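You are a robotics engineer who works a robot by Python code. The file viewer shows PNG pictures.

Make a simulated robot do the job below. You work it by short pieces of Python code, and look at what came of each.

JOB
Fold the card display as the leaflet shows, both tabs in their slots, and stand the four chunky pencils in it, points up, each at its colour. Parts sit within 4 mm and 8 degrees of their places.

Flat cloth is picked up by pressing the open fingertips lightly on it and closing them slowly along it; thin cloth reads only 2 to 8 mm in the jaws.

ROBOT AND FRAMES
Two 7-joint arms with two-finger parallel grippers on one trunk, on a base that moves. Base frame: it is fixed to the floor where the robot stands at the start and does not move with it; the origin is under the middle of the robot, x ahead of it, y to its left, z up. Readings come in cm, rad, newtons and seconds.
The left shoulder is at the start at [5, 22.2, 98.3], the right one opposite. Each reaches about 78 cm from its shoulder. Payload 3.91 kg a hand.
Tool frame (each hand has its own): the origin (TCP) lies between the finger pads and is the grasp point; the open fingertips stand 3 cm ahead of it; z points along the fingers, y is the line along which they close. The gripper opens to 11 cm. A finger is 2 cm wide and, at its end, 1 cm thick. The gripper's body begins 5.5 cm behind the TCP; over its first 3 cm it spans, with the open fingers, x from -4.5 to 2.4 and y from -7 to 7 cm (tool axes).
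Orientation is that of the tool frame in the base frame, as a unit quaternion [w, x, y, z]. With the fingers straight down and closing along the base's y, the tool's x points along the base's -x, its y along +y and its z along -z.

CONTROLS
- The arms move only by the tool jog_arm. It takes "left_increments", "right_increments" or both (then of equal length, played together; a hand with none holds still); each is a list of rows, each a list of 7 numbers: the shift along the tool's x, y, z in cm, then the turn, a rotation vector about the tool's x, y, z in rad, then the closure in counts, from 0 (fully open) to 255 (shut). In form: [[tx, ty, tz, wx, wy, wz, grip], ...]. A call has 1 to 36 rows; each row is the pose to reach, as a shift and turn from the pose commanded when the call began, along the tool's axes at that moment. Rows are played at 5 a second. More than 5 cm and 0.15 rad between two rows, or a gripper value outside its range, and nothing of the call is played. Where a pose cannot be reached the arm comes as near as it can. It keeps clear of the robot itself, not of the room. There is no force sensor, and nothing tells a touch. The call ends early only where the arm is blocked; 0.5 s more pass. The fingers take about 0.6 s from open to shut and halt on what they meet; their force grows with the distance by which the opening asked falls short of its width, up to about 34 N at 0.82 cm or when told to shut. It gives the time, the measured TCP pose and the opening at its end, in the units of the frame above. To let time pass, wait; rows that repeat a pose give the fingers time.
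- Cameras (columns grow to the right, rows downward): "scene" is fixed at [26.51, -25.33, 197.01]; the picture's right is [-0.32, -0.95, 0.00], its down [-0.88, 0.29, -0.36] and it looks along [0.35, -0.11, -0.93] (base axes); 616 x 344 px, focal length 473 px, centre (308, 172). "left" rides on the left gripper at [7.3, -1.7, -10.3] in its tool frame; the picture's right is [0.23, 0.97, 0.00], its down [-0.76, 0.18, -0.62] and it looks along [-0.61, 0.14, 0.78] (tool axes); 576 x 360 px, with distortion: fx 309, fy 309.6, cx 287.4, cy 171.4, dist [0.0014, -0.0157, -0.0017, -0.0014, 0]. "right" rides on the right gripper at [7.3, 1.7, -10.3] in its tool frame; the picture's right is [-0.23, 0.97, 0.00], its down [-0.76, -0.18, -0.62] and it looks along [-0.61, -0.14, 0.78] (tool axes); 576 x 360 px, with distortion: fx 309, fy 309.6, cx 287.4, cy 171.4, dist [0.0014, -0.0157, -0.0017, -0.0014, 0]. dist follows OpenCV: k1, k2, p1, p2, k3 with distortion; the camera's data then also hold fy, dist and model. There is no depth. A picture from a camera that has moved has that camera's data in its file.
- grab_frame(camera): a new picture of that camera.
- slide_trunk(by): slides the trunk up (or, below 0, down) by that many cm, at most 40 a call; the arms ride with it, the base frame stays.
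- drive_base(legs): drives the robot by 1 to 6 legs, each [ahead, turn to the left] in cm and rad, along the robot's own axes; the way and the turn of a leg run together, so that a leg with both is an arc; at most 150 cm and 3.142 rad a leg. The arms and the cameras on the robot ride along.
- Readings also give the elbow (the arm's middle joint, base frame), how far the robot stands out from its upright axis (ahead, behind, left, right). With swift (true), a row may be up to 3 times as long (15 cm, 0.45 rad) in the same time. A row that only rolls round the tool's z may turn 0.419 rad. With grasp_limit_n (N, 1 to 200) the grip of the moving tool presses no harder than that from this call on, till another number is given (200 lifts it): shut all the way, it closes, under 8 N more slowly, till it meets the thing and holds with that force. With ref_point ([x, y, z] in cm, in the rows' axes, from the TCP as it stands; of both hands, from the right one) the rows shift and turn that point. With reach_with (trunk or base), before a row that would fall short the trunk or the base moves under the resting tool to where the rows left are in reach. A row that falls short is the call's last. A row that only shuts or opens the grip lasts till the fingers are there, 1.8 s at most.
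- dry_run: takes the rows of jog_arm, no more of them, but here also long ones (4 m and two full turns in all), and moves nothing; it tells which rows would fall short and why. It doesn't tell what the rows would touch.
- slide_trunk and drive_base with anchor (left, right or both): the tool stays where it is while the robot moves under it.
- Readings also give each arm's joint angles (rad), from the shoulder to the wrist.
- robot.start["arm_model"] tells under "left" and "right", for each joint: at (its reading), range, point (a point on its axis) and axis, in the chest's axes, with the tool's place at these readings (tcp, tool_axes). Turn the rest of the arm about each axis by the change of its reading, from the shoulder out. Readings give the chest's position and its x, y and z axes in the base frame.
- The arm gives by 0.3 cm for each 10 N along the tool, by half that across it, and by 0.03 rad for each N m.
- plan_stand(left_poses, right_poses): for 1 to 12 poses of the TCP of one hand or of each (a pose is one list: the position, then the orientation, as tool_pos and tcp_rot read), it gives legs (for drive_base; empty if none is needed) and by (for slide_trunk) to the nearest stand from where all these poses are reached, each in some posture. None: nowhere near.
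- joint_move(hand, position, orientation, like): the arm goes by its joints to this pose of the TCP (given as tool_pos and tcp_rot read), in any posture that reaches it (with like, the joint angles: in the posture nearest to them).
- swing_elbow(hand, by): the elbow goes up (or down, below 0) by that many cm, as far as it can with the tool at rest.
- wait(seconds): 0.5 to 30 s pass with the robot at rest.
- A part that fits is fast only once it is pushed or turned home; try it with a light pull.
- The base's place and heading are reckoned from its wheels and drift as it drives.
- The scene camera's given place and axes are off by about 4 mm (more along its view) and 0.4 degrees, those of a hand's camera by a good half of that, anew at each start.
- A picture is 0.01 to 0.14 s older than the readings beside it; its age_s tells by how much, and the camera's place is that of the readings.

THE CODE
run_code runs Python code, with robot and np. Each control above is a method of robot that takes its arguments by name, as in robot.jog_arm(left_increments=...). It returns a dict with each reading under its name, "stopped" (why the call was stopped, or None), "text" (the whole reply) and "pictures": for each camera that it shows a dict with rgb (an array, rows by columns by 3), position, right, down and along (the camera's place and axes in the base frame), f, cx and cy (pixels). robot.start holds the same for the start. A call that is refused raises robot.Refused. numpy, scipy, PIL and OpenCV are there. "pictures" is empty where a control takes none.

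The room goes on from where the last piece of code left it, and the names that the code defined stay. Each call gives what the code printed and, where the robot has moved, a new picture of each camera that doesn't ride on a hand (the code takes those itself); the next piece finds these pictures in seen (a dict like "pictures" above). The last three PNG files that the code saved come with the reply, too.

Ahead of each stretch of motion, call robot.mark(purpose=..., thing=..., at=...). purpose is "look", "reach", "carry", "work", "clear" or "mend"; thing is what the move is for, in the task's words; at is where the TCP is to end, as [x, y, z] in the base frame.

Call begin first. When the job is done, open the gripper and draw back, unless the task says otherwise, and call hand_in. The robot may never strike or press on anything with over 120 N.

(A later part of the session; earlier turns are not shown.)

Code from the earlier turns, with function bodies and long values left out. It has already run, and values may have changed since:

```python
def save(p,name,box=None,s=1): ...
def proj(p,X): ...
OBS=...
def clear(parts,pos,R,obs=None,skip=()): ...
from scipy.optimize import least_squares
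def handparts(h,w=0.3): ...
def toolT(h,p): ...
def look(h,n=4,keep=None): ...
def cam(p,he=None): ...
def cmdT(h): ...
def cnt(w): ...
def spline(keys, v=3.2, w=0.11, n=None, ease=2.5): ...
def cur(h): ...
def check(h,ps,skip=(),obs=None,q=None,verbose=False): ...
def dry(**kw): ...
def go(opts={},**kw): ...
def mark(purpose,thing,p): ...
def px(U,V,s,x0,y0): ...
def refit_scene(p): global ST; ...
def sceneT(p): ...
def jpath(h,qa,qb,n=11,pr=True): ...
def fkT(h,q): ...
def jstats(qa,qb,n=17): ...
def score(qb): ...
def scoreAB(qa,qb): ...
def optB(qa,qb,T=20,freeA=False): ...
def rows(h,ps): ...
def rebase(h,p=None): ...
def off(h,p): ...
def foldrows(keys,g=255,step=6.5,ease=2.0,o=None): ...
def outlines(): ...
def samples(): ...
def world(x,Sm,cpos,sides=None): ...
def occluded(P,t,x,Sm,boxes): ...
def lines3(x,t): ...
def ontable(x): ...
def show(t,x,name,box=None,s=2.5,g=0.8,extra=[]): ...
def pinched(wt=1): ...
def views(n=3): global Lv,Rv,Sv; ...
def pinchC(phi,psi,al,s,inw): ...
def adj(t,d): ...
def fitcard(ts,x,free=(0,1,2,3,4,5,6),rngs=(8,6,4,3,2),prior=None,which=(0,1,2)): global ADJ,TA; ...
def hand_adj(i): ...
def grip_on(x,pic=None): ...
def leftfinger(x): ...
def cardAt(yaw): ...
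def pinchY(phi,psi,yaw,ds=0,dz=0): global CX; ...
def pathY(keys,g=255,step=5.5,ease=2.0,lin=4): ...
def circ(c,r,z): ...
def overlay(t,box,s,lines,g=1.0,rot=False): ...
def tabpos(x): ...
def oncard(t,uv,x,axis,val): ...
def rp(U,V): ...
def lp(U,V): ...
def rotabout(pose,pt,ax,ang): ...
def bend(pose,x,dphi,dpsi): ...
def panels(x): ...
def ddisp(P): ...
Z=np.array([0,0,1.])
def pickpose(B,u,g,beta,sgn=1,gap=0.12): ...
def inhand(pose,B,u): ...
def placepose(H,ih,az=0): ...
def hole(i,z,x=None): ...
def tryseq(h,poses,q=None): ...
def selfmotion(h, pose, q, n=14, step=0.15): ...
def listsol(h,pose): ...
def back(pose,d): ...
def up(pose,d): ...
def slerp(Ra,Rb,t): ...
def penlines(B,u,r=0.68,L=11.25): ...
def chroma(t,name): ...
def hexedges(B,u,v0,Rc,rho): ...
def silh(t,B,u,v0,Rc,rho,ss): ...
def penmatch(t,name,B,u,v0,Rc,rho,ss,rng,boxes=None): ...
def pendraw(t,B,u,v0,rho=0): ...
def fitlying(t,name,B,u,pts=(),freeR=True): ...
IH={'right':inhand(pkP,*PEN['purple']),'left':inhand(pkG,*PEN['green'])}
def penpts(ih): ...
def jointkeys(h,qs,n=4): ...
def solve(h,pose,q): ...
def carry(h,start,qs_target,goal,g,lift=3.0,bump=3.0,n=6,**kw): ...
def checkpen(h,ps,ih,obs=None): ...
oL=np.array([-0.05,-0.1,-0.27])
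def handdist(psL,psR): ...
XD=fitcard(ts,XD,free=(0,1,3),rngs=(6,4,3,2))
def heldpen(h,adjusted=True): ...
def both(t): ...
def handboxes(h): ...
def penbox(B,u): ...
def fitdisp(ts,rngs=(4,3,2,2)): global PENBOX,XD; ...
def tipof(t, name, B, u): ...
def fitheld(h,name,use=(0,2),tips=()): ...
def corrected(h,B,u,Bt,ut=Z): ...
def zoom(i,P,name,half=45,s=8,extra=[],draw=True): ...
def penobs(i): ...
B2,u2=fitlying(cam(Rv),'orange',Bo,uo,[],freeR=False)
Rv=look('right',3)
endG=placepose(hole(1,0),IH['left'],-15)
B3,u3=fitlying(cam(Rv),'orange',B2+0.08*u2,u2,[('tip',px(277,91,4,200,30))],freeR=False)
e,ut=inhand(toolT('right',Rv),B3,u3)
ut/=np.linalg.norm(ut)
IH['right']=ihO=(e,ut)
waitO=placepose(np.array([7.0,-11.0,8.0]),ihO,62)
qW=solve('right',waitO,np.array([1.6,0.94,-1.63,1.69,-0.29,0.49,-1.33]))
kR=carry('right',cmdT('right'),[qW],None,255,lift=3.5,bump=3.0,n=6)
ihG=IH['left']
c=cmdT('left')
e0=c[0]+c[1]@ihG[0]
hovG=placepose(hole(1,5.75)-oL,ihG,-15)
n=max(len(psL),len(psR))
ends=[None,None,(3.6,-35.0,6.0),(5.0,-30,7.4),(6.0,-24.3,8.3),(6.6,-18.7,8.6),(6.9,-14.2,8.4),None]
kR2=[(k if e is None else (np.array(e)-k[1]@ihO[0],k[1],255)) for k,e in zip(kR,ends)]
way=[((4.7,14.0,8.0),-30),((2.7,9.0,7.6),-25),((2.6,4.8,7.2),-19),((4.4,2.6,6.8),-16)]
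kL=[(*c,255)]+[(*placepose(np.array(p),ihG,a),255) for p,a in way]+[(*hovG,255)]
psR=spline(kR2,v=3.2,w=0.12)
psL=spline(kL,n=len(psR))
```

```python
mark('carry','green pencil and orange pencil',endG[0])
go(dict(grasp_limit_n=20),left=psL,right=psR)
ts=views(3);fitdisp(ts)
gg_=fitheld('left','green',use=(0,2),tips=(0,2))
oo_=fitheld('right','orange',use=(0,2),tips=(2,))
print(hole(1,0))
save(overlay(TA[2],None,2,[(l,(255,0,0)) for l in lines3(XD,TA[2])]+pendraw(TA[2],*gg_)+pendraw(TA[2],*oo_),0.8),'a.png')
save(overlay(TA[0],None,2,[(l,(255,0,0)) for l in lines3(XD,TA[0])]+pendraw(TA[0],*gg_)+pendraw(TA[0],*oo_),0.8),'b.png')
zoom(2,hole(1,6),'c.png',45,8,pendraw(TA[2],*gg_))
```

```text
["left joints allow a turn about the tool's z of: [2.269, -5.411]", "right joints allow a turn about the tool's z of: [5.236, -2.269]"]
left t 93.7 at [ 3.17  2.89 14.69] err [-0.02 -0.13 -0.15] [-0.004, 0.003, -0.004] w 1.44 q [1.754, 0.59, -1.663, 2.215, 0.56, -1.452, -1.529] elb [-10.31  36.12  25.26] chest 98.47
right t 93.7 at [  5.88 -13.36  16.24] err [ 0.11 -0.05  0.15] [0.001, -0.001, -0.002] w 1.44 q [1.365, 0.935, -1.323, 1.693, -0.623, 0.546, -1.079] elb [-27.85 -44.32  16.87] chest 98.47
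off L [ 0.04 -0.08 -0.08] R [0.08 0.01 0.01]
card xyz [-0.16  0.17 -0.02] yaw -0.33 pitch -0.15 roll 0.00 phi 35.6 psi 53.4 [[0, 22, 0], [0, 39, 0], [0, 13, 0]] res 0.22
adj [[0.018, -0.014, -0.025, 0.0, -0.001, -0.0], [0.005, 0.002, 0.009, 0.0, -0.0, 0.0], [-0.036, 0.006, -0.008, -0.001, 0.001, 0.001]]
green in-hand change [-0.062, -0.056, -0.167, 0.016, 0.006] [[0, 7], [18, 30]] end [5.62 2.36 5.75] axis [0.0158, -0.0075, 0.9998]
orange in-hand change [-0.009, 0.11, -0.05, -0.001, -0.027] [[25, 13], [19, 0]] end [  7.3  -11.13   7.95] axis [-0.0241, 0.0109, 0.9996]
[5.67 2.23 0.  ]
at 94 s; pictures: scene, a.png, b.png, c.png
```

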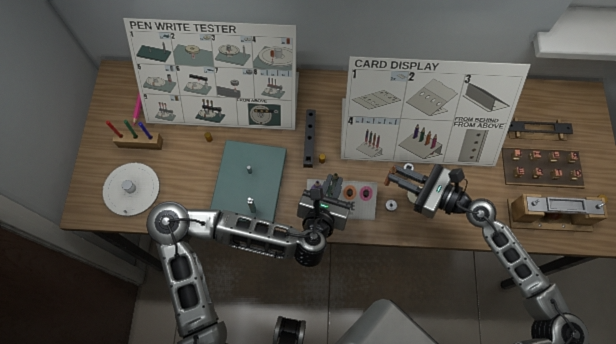

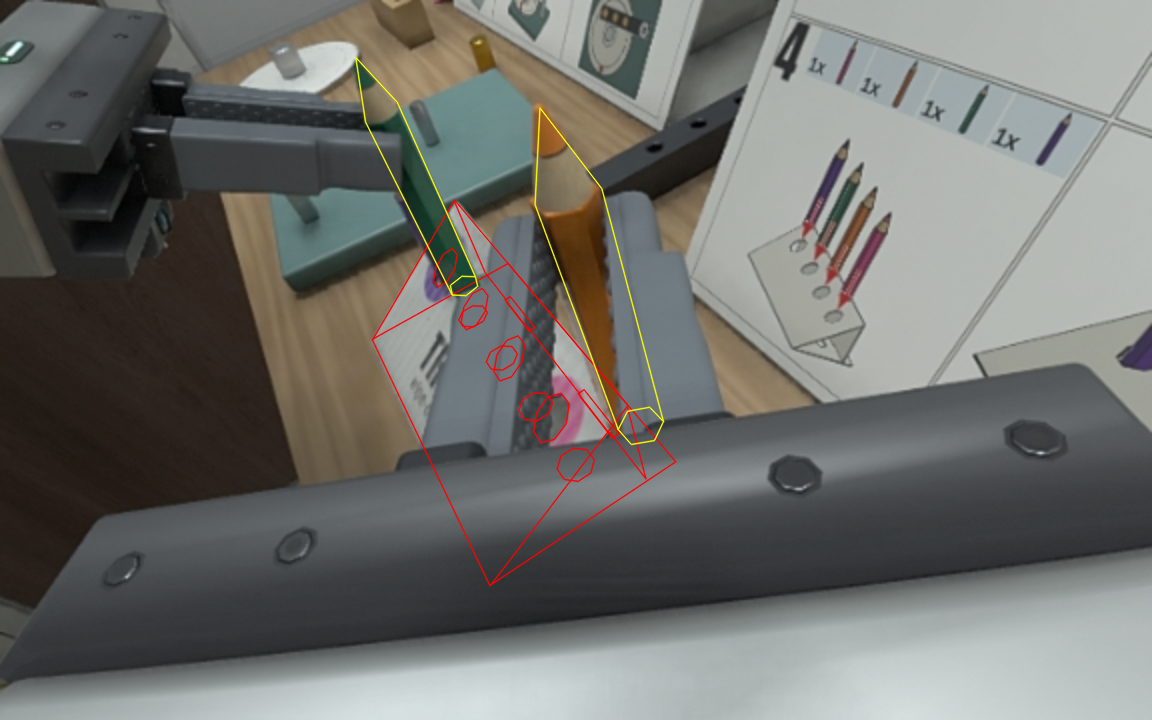

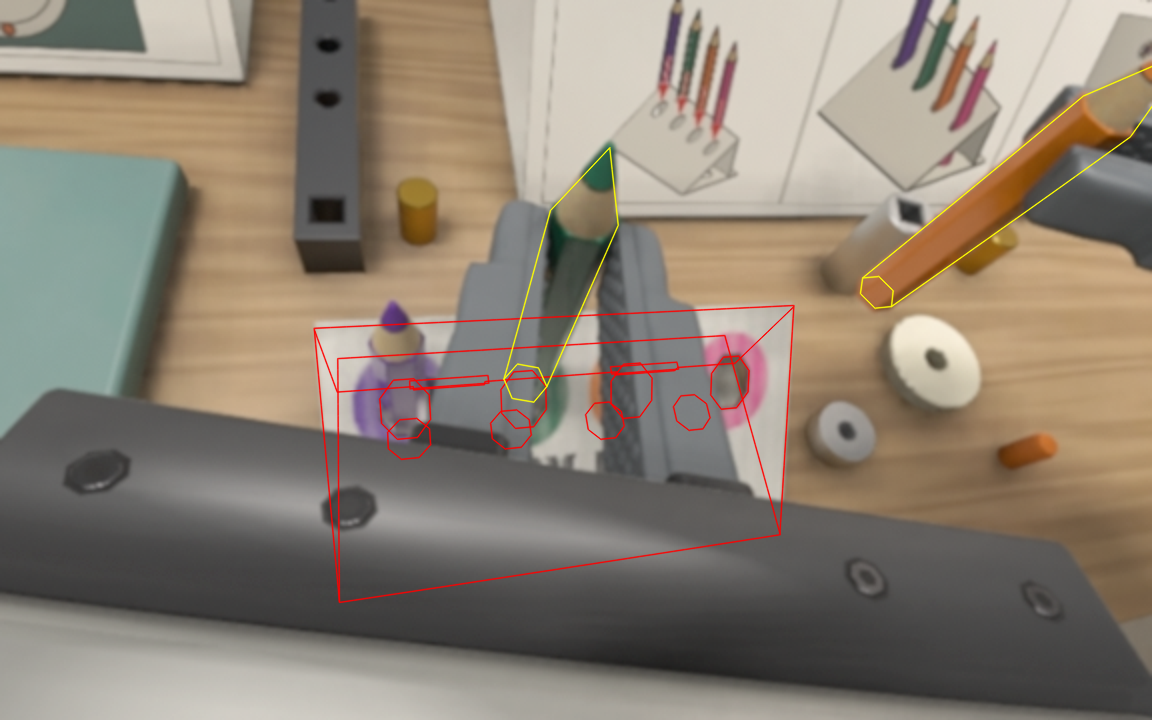

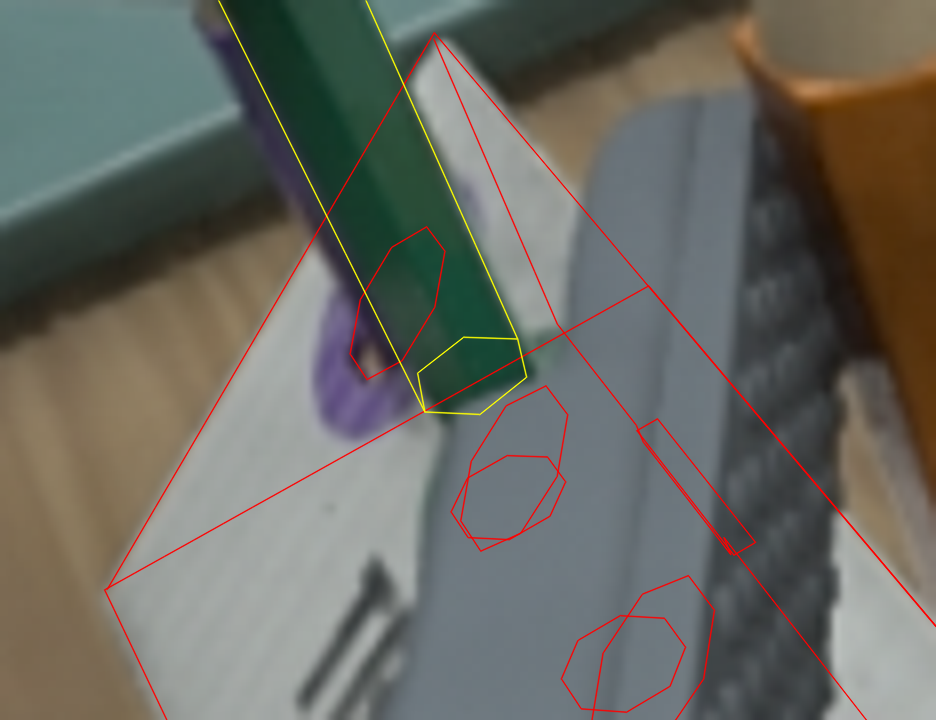

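```python
zoom(0,hole(0,4.6)*.5+hole(1,4.6)*.5,'a.png',55,7,pendraw(TA[0],*gg_)+pendraw(TA[0],hole(0,0),Z,np.array([0,1.,0])))
zoom(0,hole(0,4.6)*.5+hole(1,4.6)*.5,'b.png',55,7,draw=False)
zoom(0,hole(3,4.6),'c.png',45,8)
```

```text
at 94 s; pictures: a.png, b.png, c.png
```

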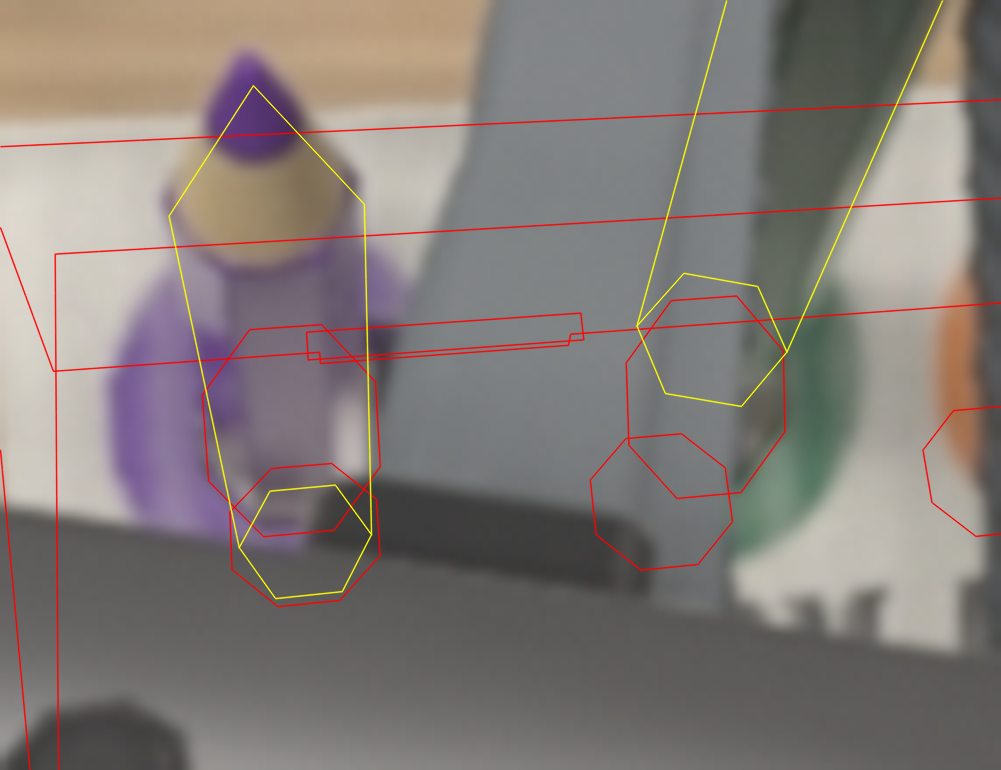

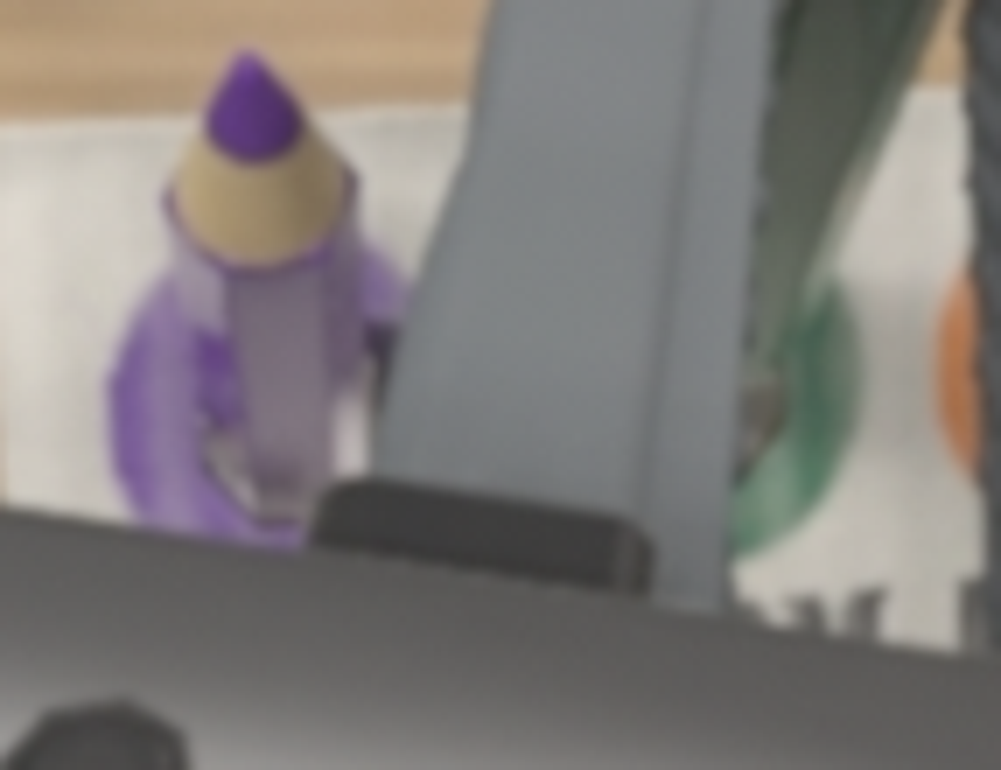

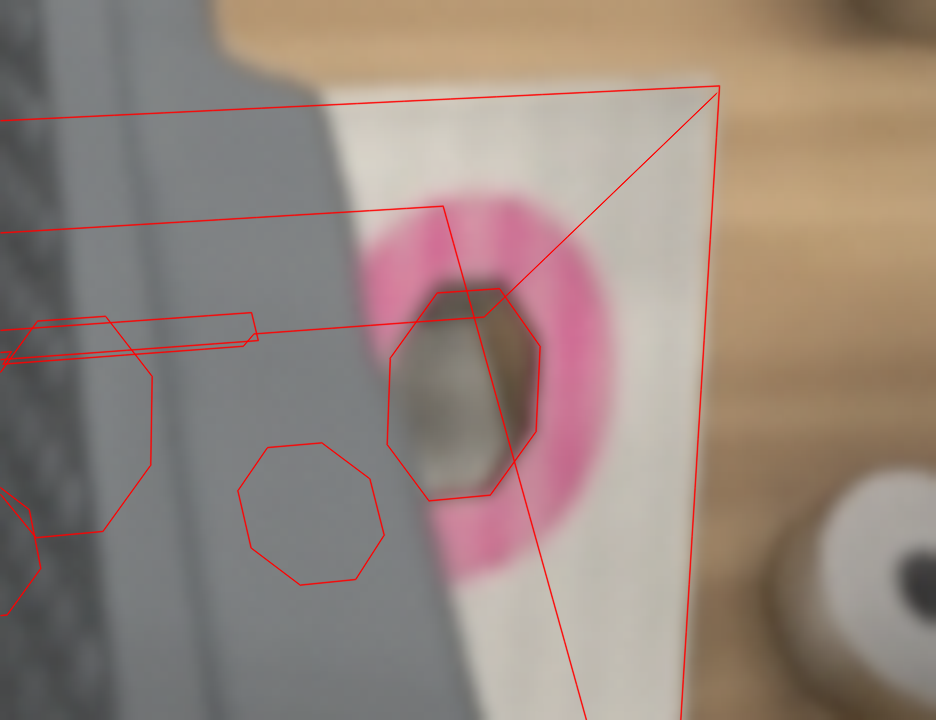

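```python
B,u,_=gg_
tgt=hole(1,4.55)+np.array([0.0,-0.03,0])
g1=corrected('left',B,u,tgt);mid=corrected('left',B,u,tgt+Z*0.7)
ps=spline([cur('left'),(*mid,255),(*g1,255)],n=4)
mark('carry','green pencil',endG[0])
go(dict(grasp_limit_n=20),left=ps)
ts=views(3);fitdisp(ts,rngs=(5,4,3,2))
gg_=fitheld('left','green',use=(0,2),tips=(0,2))
print(hole(1,0))
zoom(0,hole(0,4.6)*.3+hole(1,4.6)*.7,'a.png',50,7,pendraw(TA[0],*gg_))
zoom(0,hole(1,4.6),'b.png',30,12,draw=False)
zoom(2,hole(1,6),'c.png',45,8,pendraw(TA[2],*gg_))
```

```text
["left joints allow a turn about the tool's z of: [2.443, -5.061]"]
left t 94.8 at [ 2.91  2.78 13.49] err [-0.19 -0.14 -0.11] [-0.003, 0.001, 0.003] w 1.44 q [1.723, 0.578, -1.693, 2.224, 0.49, -1.47, -1.491] elb [-10.17  35.95  24.23] chest 98.47
off L [-0.07 -0.18 -0.11] R [0.01 0.05 0.08]
card xyz [ 0.07  0.15 -0.02] yaw -0.39 pitch -0.15 roll 0.00 phi 35.6 psi 53.4 [[0, 26, 0], [0, 44, 0], [0, 16, 0]] res 0.30
adj [[0.003, 0.004, -0.081, 0.003, -0.0, -0.001], [0.003, 0.007, 0.009, 0.0, -0.0, 0.0], [-0.014, -0.033, -0.021, -0.003, 0.0, 0.001]]
green in-hand change [-0.049, -0.08, -0.173, 0.022, 0.01] [[0, 14], [13, 24]] end [5.52 2.24 4.44] axis [0.0048, -0.0076, 1.0]
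[5.9 2.2 0. ]
at 95 s; pictures: scene, a.png, b.png, c.png
```

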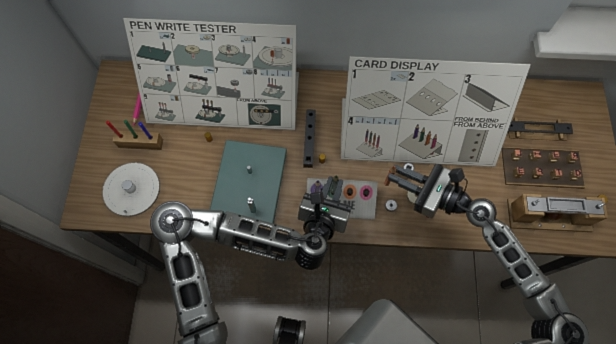

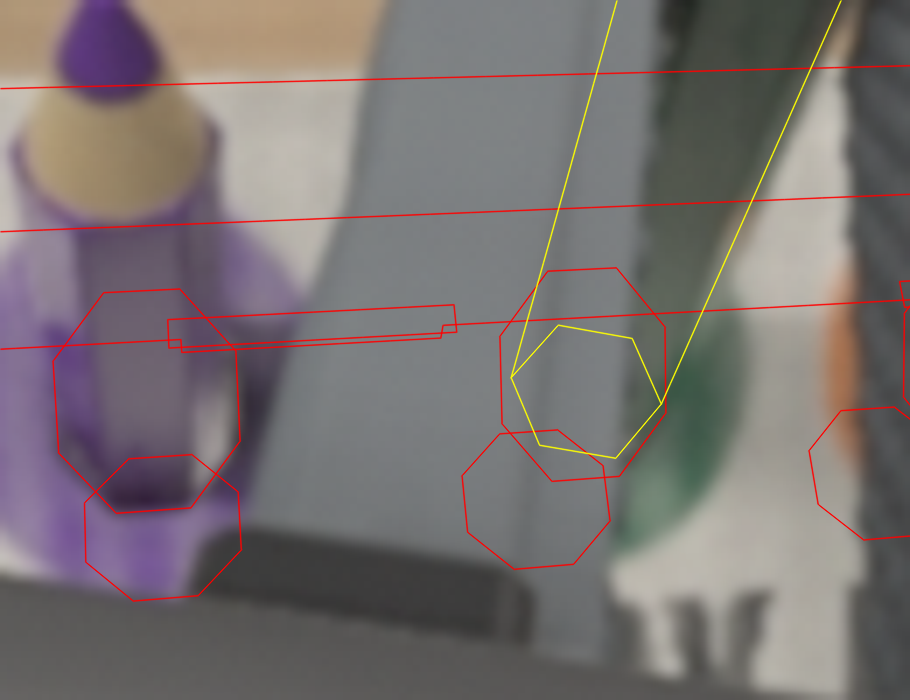

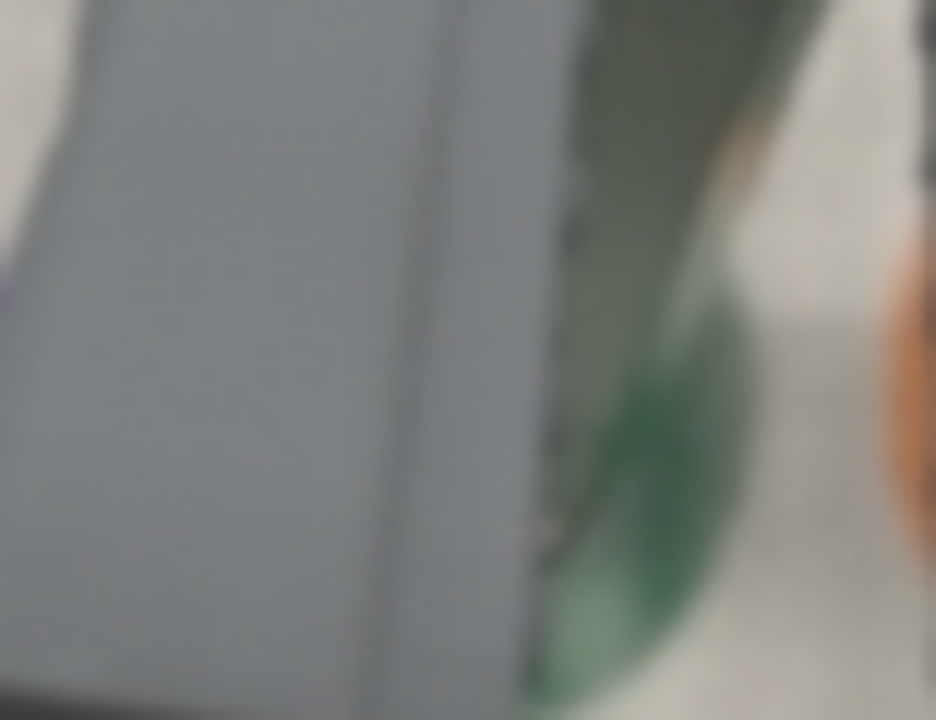

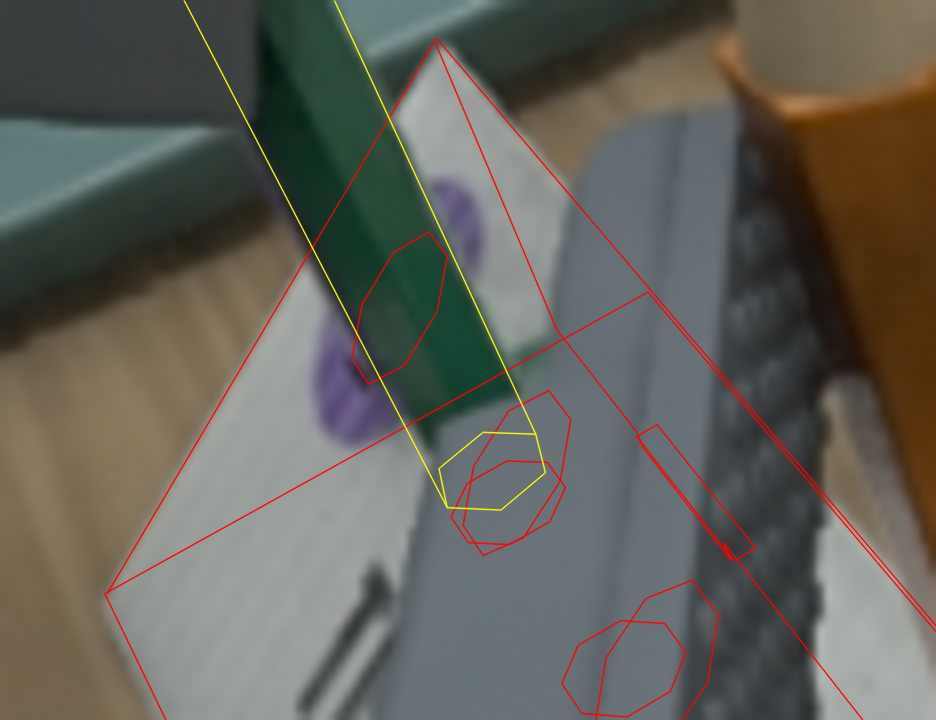

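```python
ts0=ts;XD0=XD.copy()
p,R=cmdT('left');g1=(p+np.array([0.33,0.0,0.0]),R)
go(dict(grasp_limit_n=20),left=spline([cur('left'),(*g1,255)],n=2))
ts=views(3);fitdisp(ts,rngs=(5,4,3,2))
gg_=fitheld('left','green',use=(0,2),tips=(0,2))
print(hole(1,0))
zoom(0,hole(0,4.6)*.3+hole(1,4.6)*.7,'a.png',50,7,pendraw(TA[0],*gg_))
box=(170,80,290,200)
save(np.concatenate([overlay(ts0[2],box,5,[],0.7),overlay(ts[2],box,5,[],0.7)],1),'b.png')
zoom(2,hole(1,6),'c.png',45,8,pendraw(TA[2],*gg_))
```

```text
["left joints allow a turn about the tool's z of: [2.443, -5.061]"]
left t 95.4 at [ 3.38  2.77 13.49] err [-0.05 -0.15 -0.11] [-0.003, 0.001, 0.003] w 1.44 q [1.723, 0.579, -1.693, 2.213, 0.489, -1.459, -1.496] elb [-10.17  35.95  24.23] chest 98.47
off L [-0.12 -0.13 -0.05] R [0.01 0.05 0.09]
card xyz [ 0.23 -0.   -0.02] yaw 0.05 pitch -0.15 roll 0.00 phi 35.6 psi 53.4 [[0, 28, 0], [0, 43, 0], [0, 15, 0]] res 0.22
adj [[0.019, -0.044, -0.151, 0.003, 0.0, -0.003], [-0.001, 0.012, 0.009, 0.0, -0.0, 0.0], [-0.015, -0.003, -0.025, -0.003, 0.0, -0.0]]
green in-hand change [-0.022, -0.044, -0.193, 0.02, 0.003] [[0, 7], [13, 22]] end [5.83 2.13 4.41] axis [0.0035, 0.0003, 1.0]
[6.05 2.1  0.  ]
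at 95 s; pictures: scene, a.png, b.png, c.png
```

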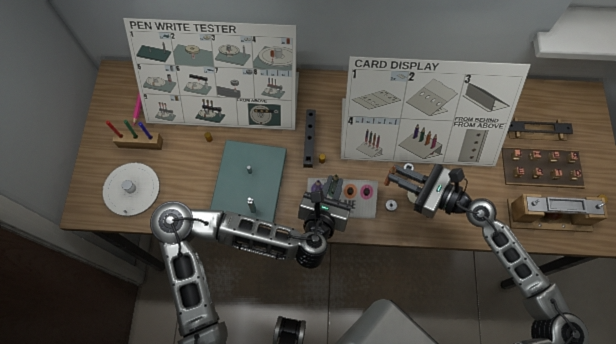

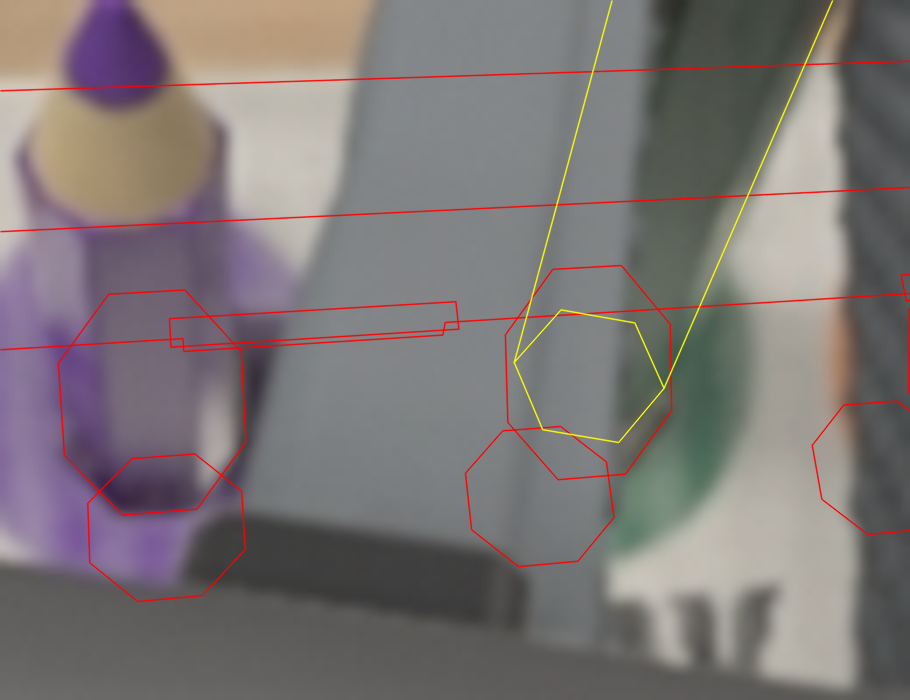

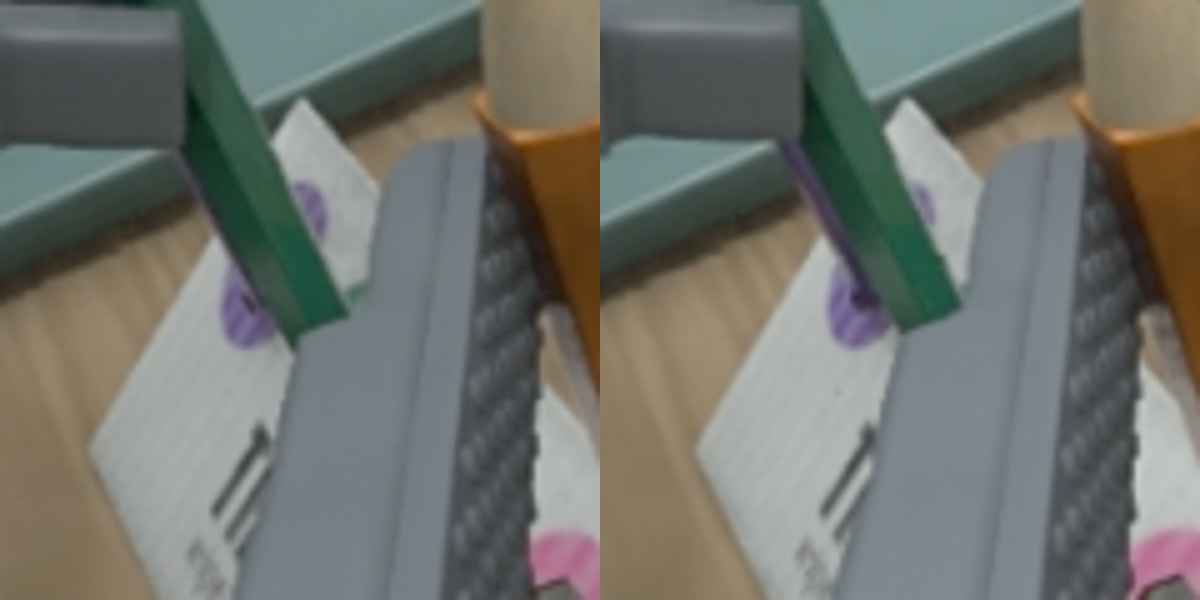

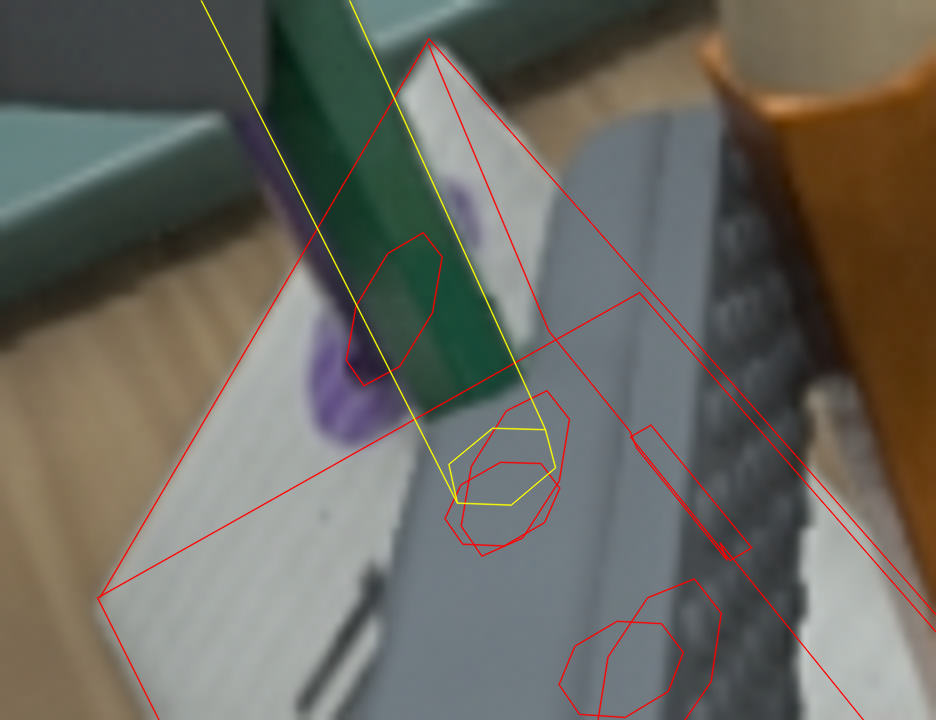

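```python
ts0=ts;XD0=XD.copy()
p,R=cmdT('left');k1=(p+np.array([0.12,0.03,-0.2]),R);k2=(p+np.array([0.13,0.03,-1.0]),R)
go(dict(grasp_limit_n=20),left=spline([cur('left'),(*k1,255),(*k2,255)],n=7))
ts=views(3);fitdisp(ts,rngs=(5,4,3,2))
gg_=fitheld('left','green',use=(0,2),tips=(0,2))
print(hole(1,0))
zoom(0,hole(0,4.6)*.3+hole(1,4.6)*.7,'a.png',50,7,pendraw(TA[0],*gg_))
box=(170,60,290,200)
save(np.concatenate([overlay(ts0[2],box,5,[],0.7),overlay(ts[2],box,5,[],0.7)],1),'b.png')
box=(230,60,350,230)
save(np.concatenate([overlay(ts0[0],box,5,[],0.7),overlay(ts[0],box,5,[],0.7)],1),'c.png')
```

```text
["left joints allow a turn about the tool's z of: [2.443, -4.887]"]
left t 97.1 at [ 3.54  2.91 12.31] err [-0.02 -0.04 -0.29] [-0.003, 0.001, 0.003] w 1.44 q [1.7, 0.579, -1.71, 2.21, 0.454, -1.45, -1.485] elb [-10.15  35.85  23.6 ] chest 98.47
off L [-0.07 -0.17 -0.12] R [0.01 0.04 0.09]
card xyz [ 0.37 -0.16 -0.02] yaw 0.46 pitch -0.15 roll 0.00 phi 35.6 psi 53.4 [[0, 31, 0], [0, 42, 0], [0, 15, 0]] res 0.27
adj [[0.022, -0.009, -0.123, 0.003, 0.0, -0.0], [-0.003, 0.002, 0.012, -0.0, -0.0, 0.0], [-0.008, 0.001, -0.028, -0.003, 0.0, -0.0]]
green in-hand change [-0.051, -0.036, -0.137, 0.017, 0.0] [[0, 6], [10, 17]] end [6.01 2.14 3.43] axis [0.0014, 0.0032, 1.0]
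[6.17 1.98 0.  ]
at 97 s; pictures: scene, a.png, b.png, c.png
```

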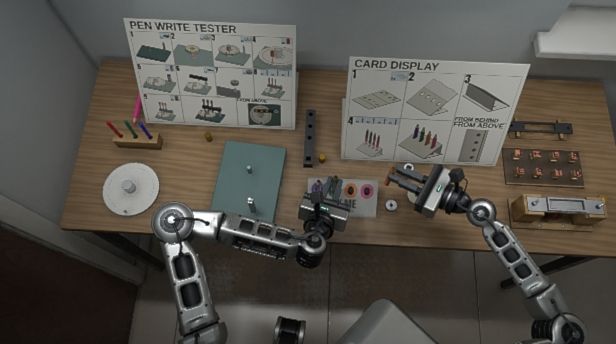

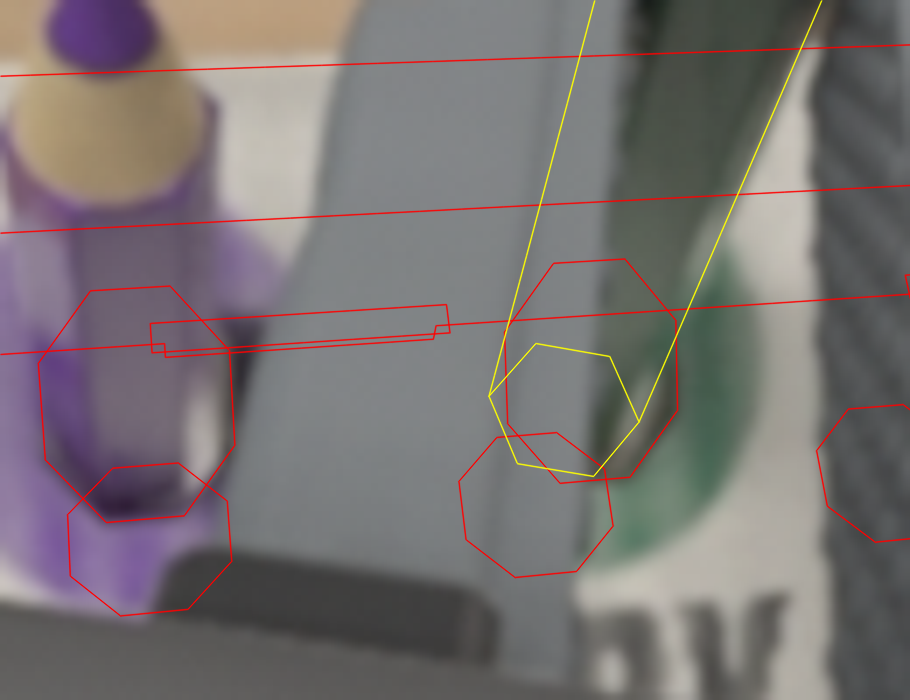

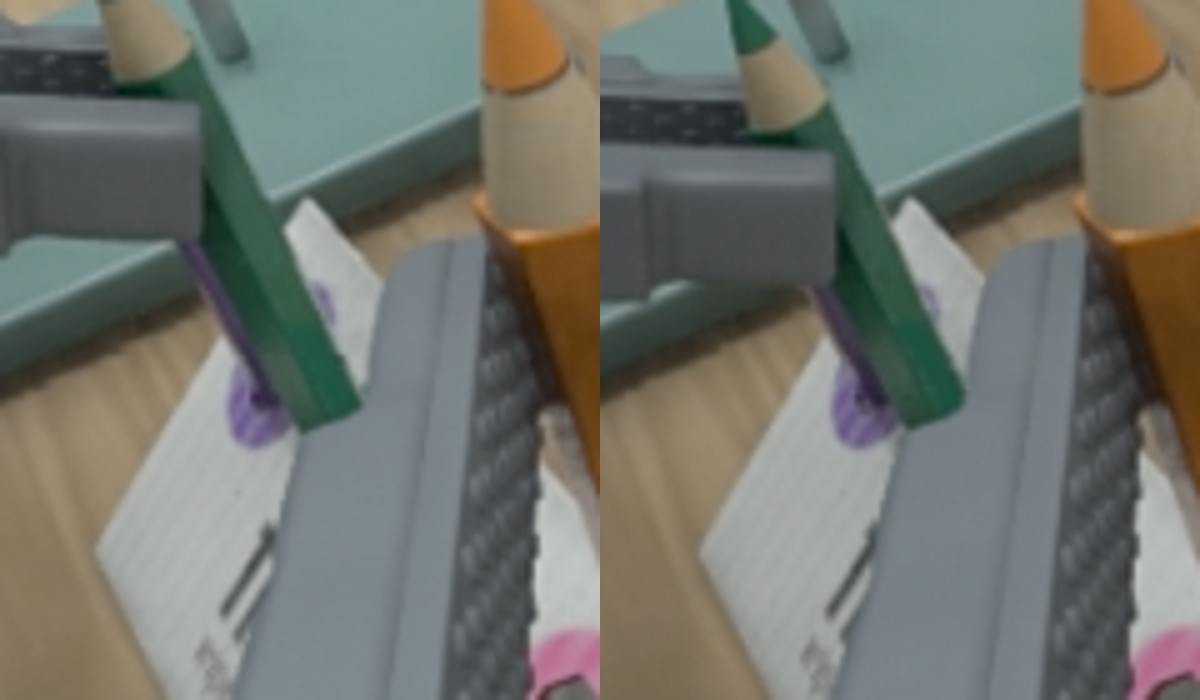

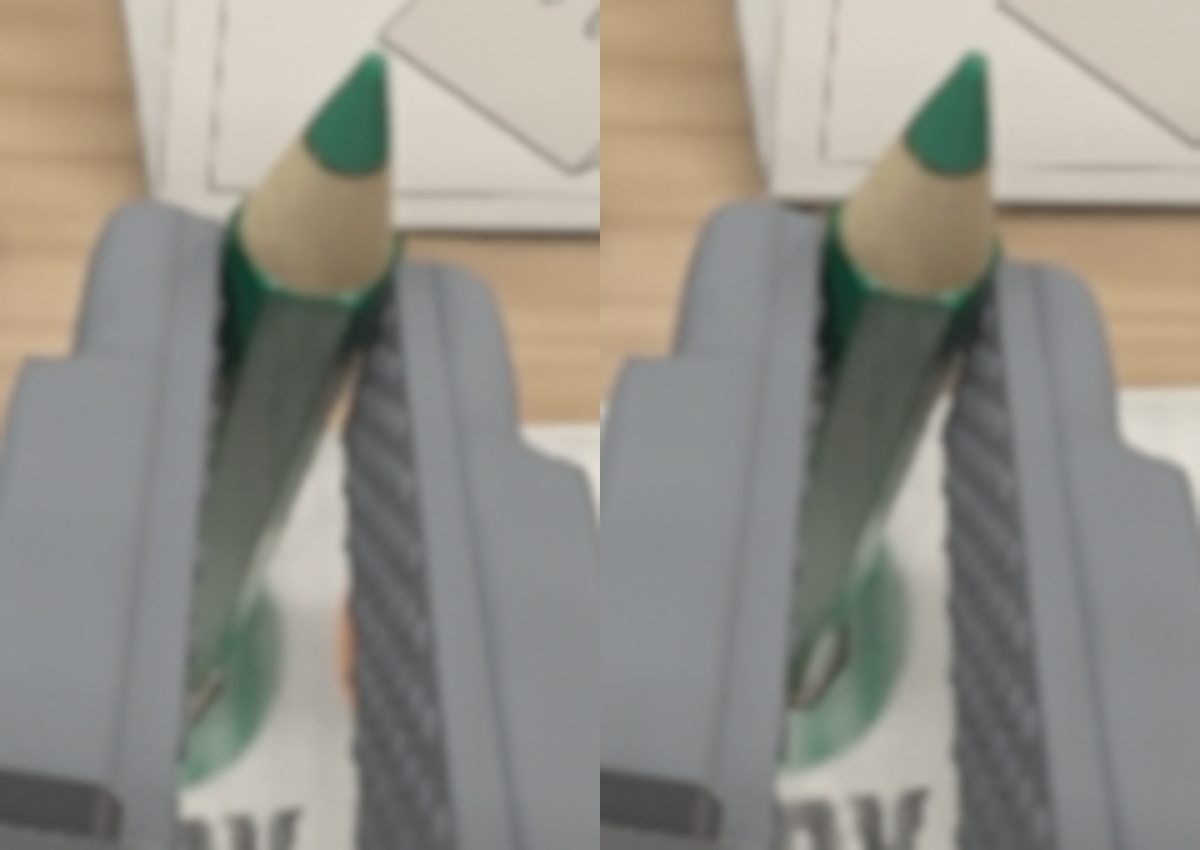

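```python
ts0=ts;XD0=XD.copy()
p,R=cmdT('left');k1=(p+np.array([-0.09,-0.01,-1.0]),R);k2=(p+np.array([-0.09,-0.02,-3.35]),R)
go(dict(grasp_limit_n=20),left=spline([cur('left'),(*k1,255),(*k2,255)],n=10))
ts=views(3);fitdisp(ts,rngs=(5,4,3,2))
gg_=fitheld('left','green',use=(0,2),tips=(0,2))
print(hole(1,0))
zoom(0,hole(0,4.6)*.3+hole(1,4.6)*.7,'a.png',60,6,pendraw(TA[0],*gg_))
box=(170,60,290,200)
save(np.concatenate([overlay(ts0[2],box,5,[],0.7),overlay(ts[2],box,5,[],0.7)],1),'b.png')
box=(230,60,350,230)
save(np.concatenate([overlay(ts0[0],box,5,[],0.7),overlay(ts[0],box,5,[],0.7)],1),'c.png')
```

```text
["left joints allow a turn about the tool's z of: [2.443, -4.712]"]
left t 99.4 at [3.6  2.81 9.08] err [ 0.13 -0.12 -0.17] [-0.003, 0.001, 0.003] w 1.44 q [1.63, 0.572, -1.766, 2.201, 0.347, -1.443, -1.442] elb [-9.69 35.52 21.42] chest 98.47
off L [ 0.06  0.   -0.15] R [0.01 0.04 0.09]
card xyz [ 0.36 -0.1  -0.02] yaw 0.55 pitch -0.15 roll 0.00 phi 35.6 psi 53.4 [[0, 39, 0], [0, 44, 0], [0, 11, 0]] res 0.34
adj [[-0.016, -0.057, -0.097, 0.0, -0.002, -0.002], [0.006, 0.012, 0.012, 0.0, -0.0, 0.0], [-0.007, 0.01, -0.028, -0.003, -0.0, -0.001]]
green in-hand change [0.09, -0.092, -0.199, -0.002, 0.018] [[0, 6], [0, 1]] end [6.36 2.29 0.04] axis [-0.0225, -0.005, 0.9997]
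[6.16 2.05 0.  ]
at 99 s; pictures: scene, a.png, b.png, c.png
```

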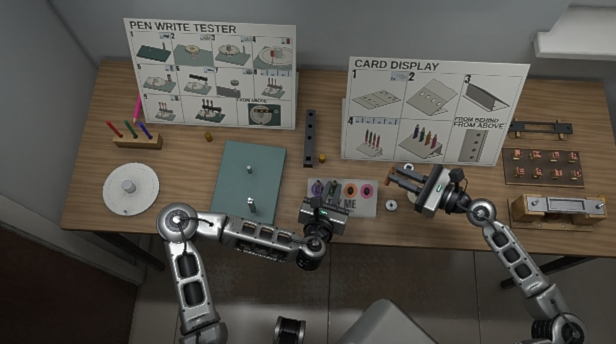

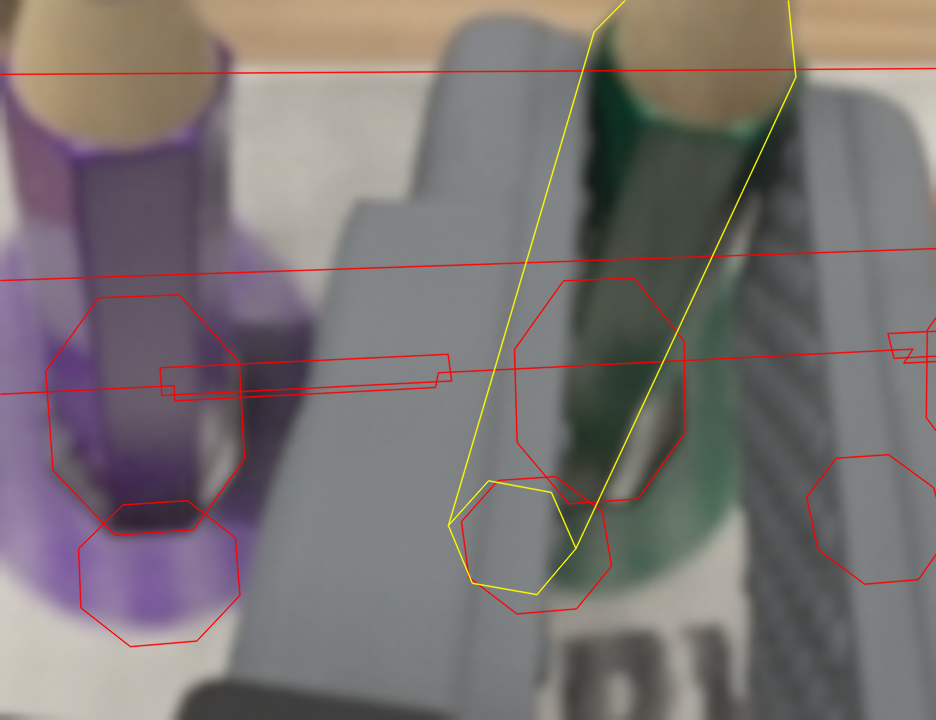

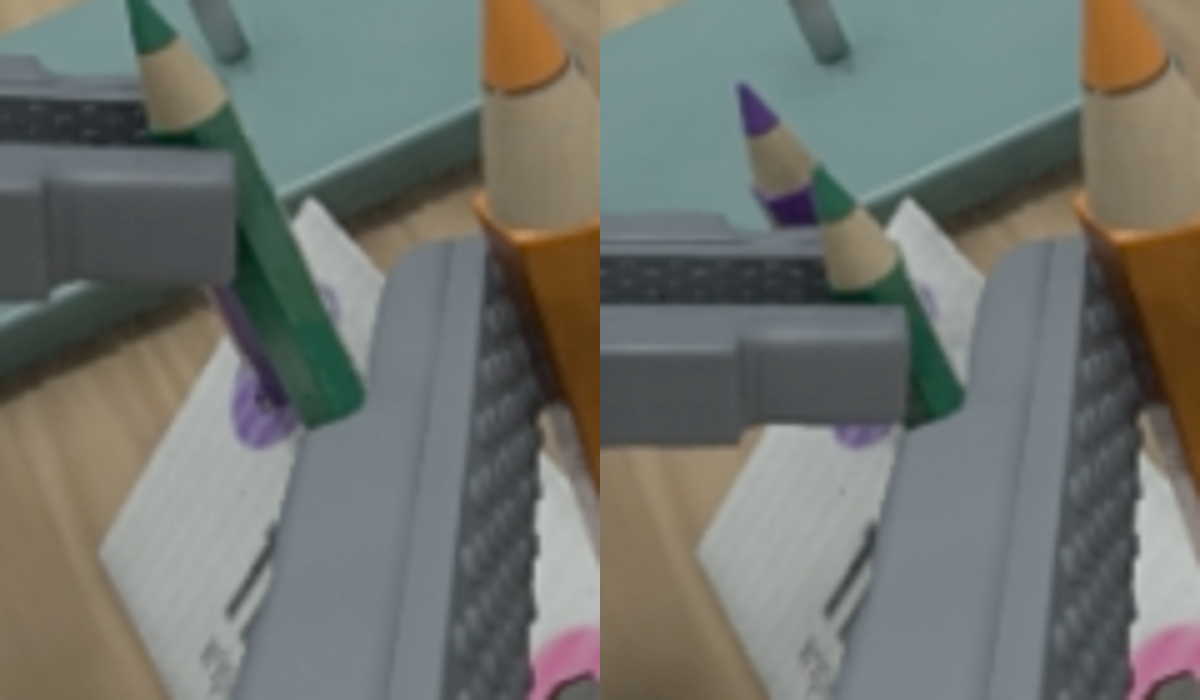

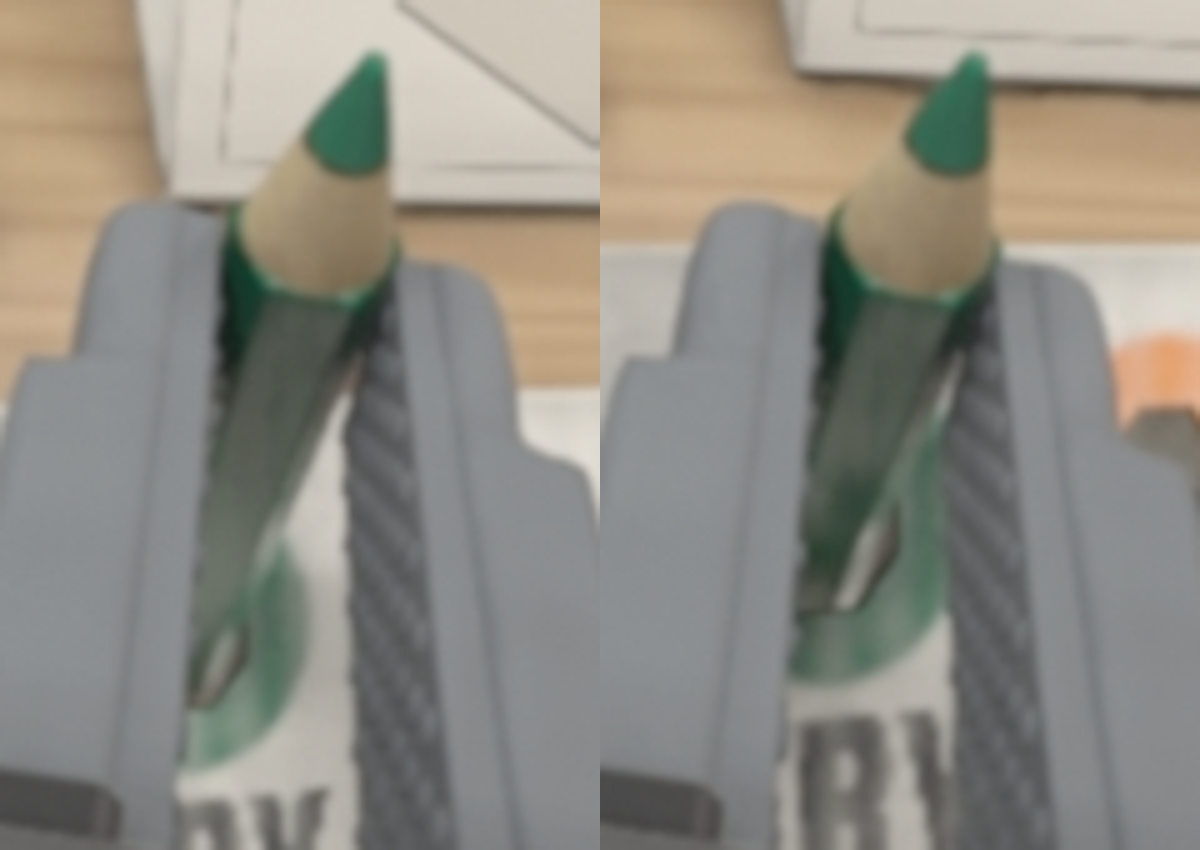

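```python
for nm,i in (('purple',0),('green',1)):
    uv=[tipof(TA[k],nm,hole(i,0),Z) for k in (0,2)]
    print(nm,uv,[proj(TA[k],hole(i,11.35))[0] for k in (0,2)])
ims=[]
for k in (0,2):
    for i in (0,1):
        uv=proj(TA[k],hole(i,10.6))[0];box=(int(uv[0]-20),int(uv[1]-25),int(uv[0]+20),int(uv[1]+25));print(box)
        ims.append(overlay(TA[k],box,8,[],0.8))
save(np.concatenate(ims,1),'a.png')
```

```text
purple [array([191.48,  68.84]), array([198.03,  77.13])] [array([192.18,  67.84]), array([199.2 ,  75.17])]
green [array([304.88,  71.54]), array([213.58,  94.1 ])] [array([308.95,  71.11]), array([215.02,  93.69])]
(173, 58, 213, 108)
(283, 59, 323, 109)
(182, 57, 222, 107)
(198, 75, 238, 125)
at 99 s; pictures: a.png
```

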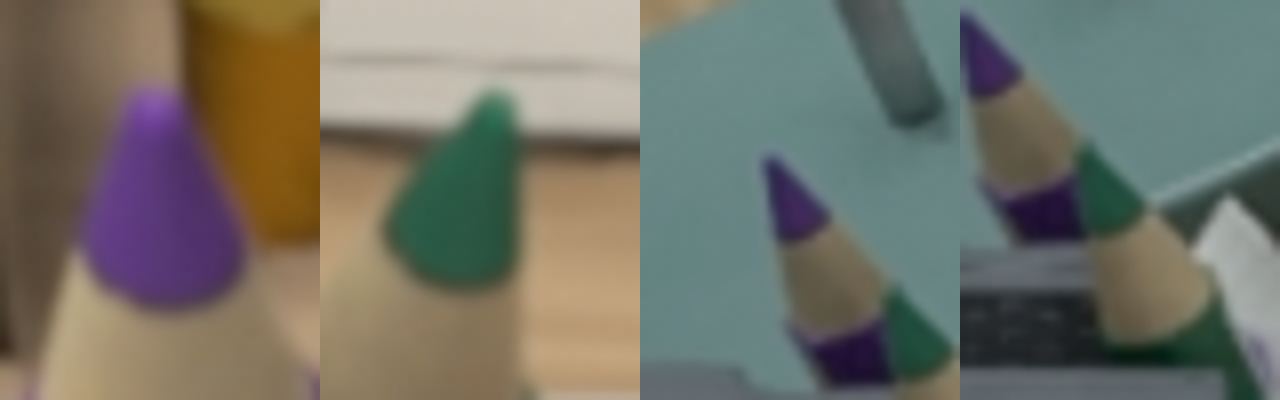

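```python
def T2(a,b):
    A=np.zeros((3,3));bb=np.zeros(3)
    f=lambda X:np.r_[proj(TA[0],X)[0]-a,proj(TA[2],X)[0]-b]
    r=least_squares(f,np.array([6,3,11.]));return r.x,r.fun
print('purple',T2(px(156,98,8,173,58),px(770-640,157,8,182,57)),hole(0,0))
print('green',T2(px(494-320,101,8,283,59),px(1087-960,146,8,198,75)),hole(1,0))
```

```text
purple (array([ 6.  ,  6.24, 11.37]), array([ 0.05,  0.22,  0.21, -0.63])) [6.12 6.23 0.  ]
green (array([ 6.11,  2.25, 11.39]), array([ 0.02,  0.08,  0.08, -0.19])) [6.16 2.05 0.  ]
at 99 s; pictures: none, as the robot has not moved
```

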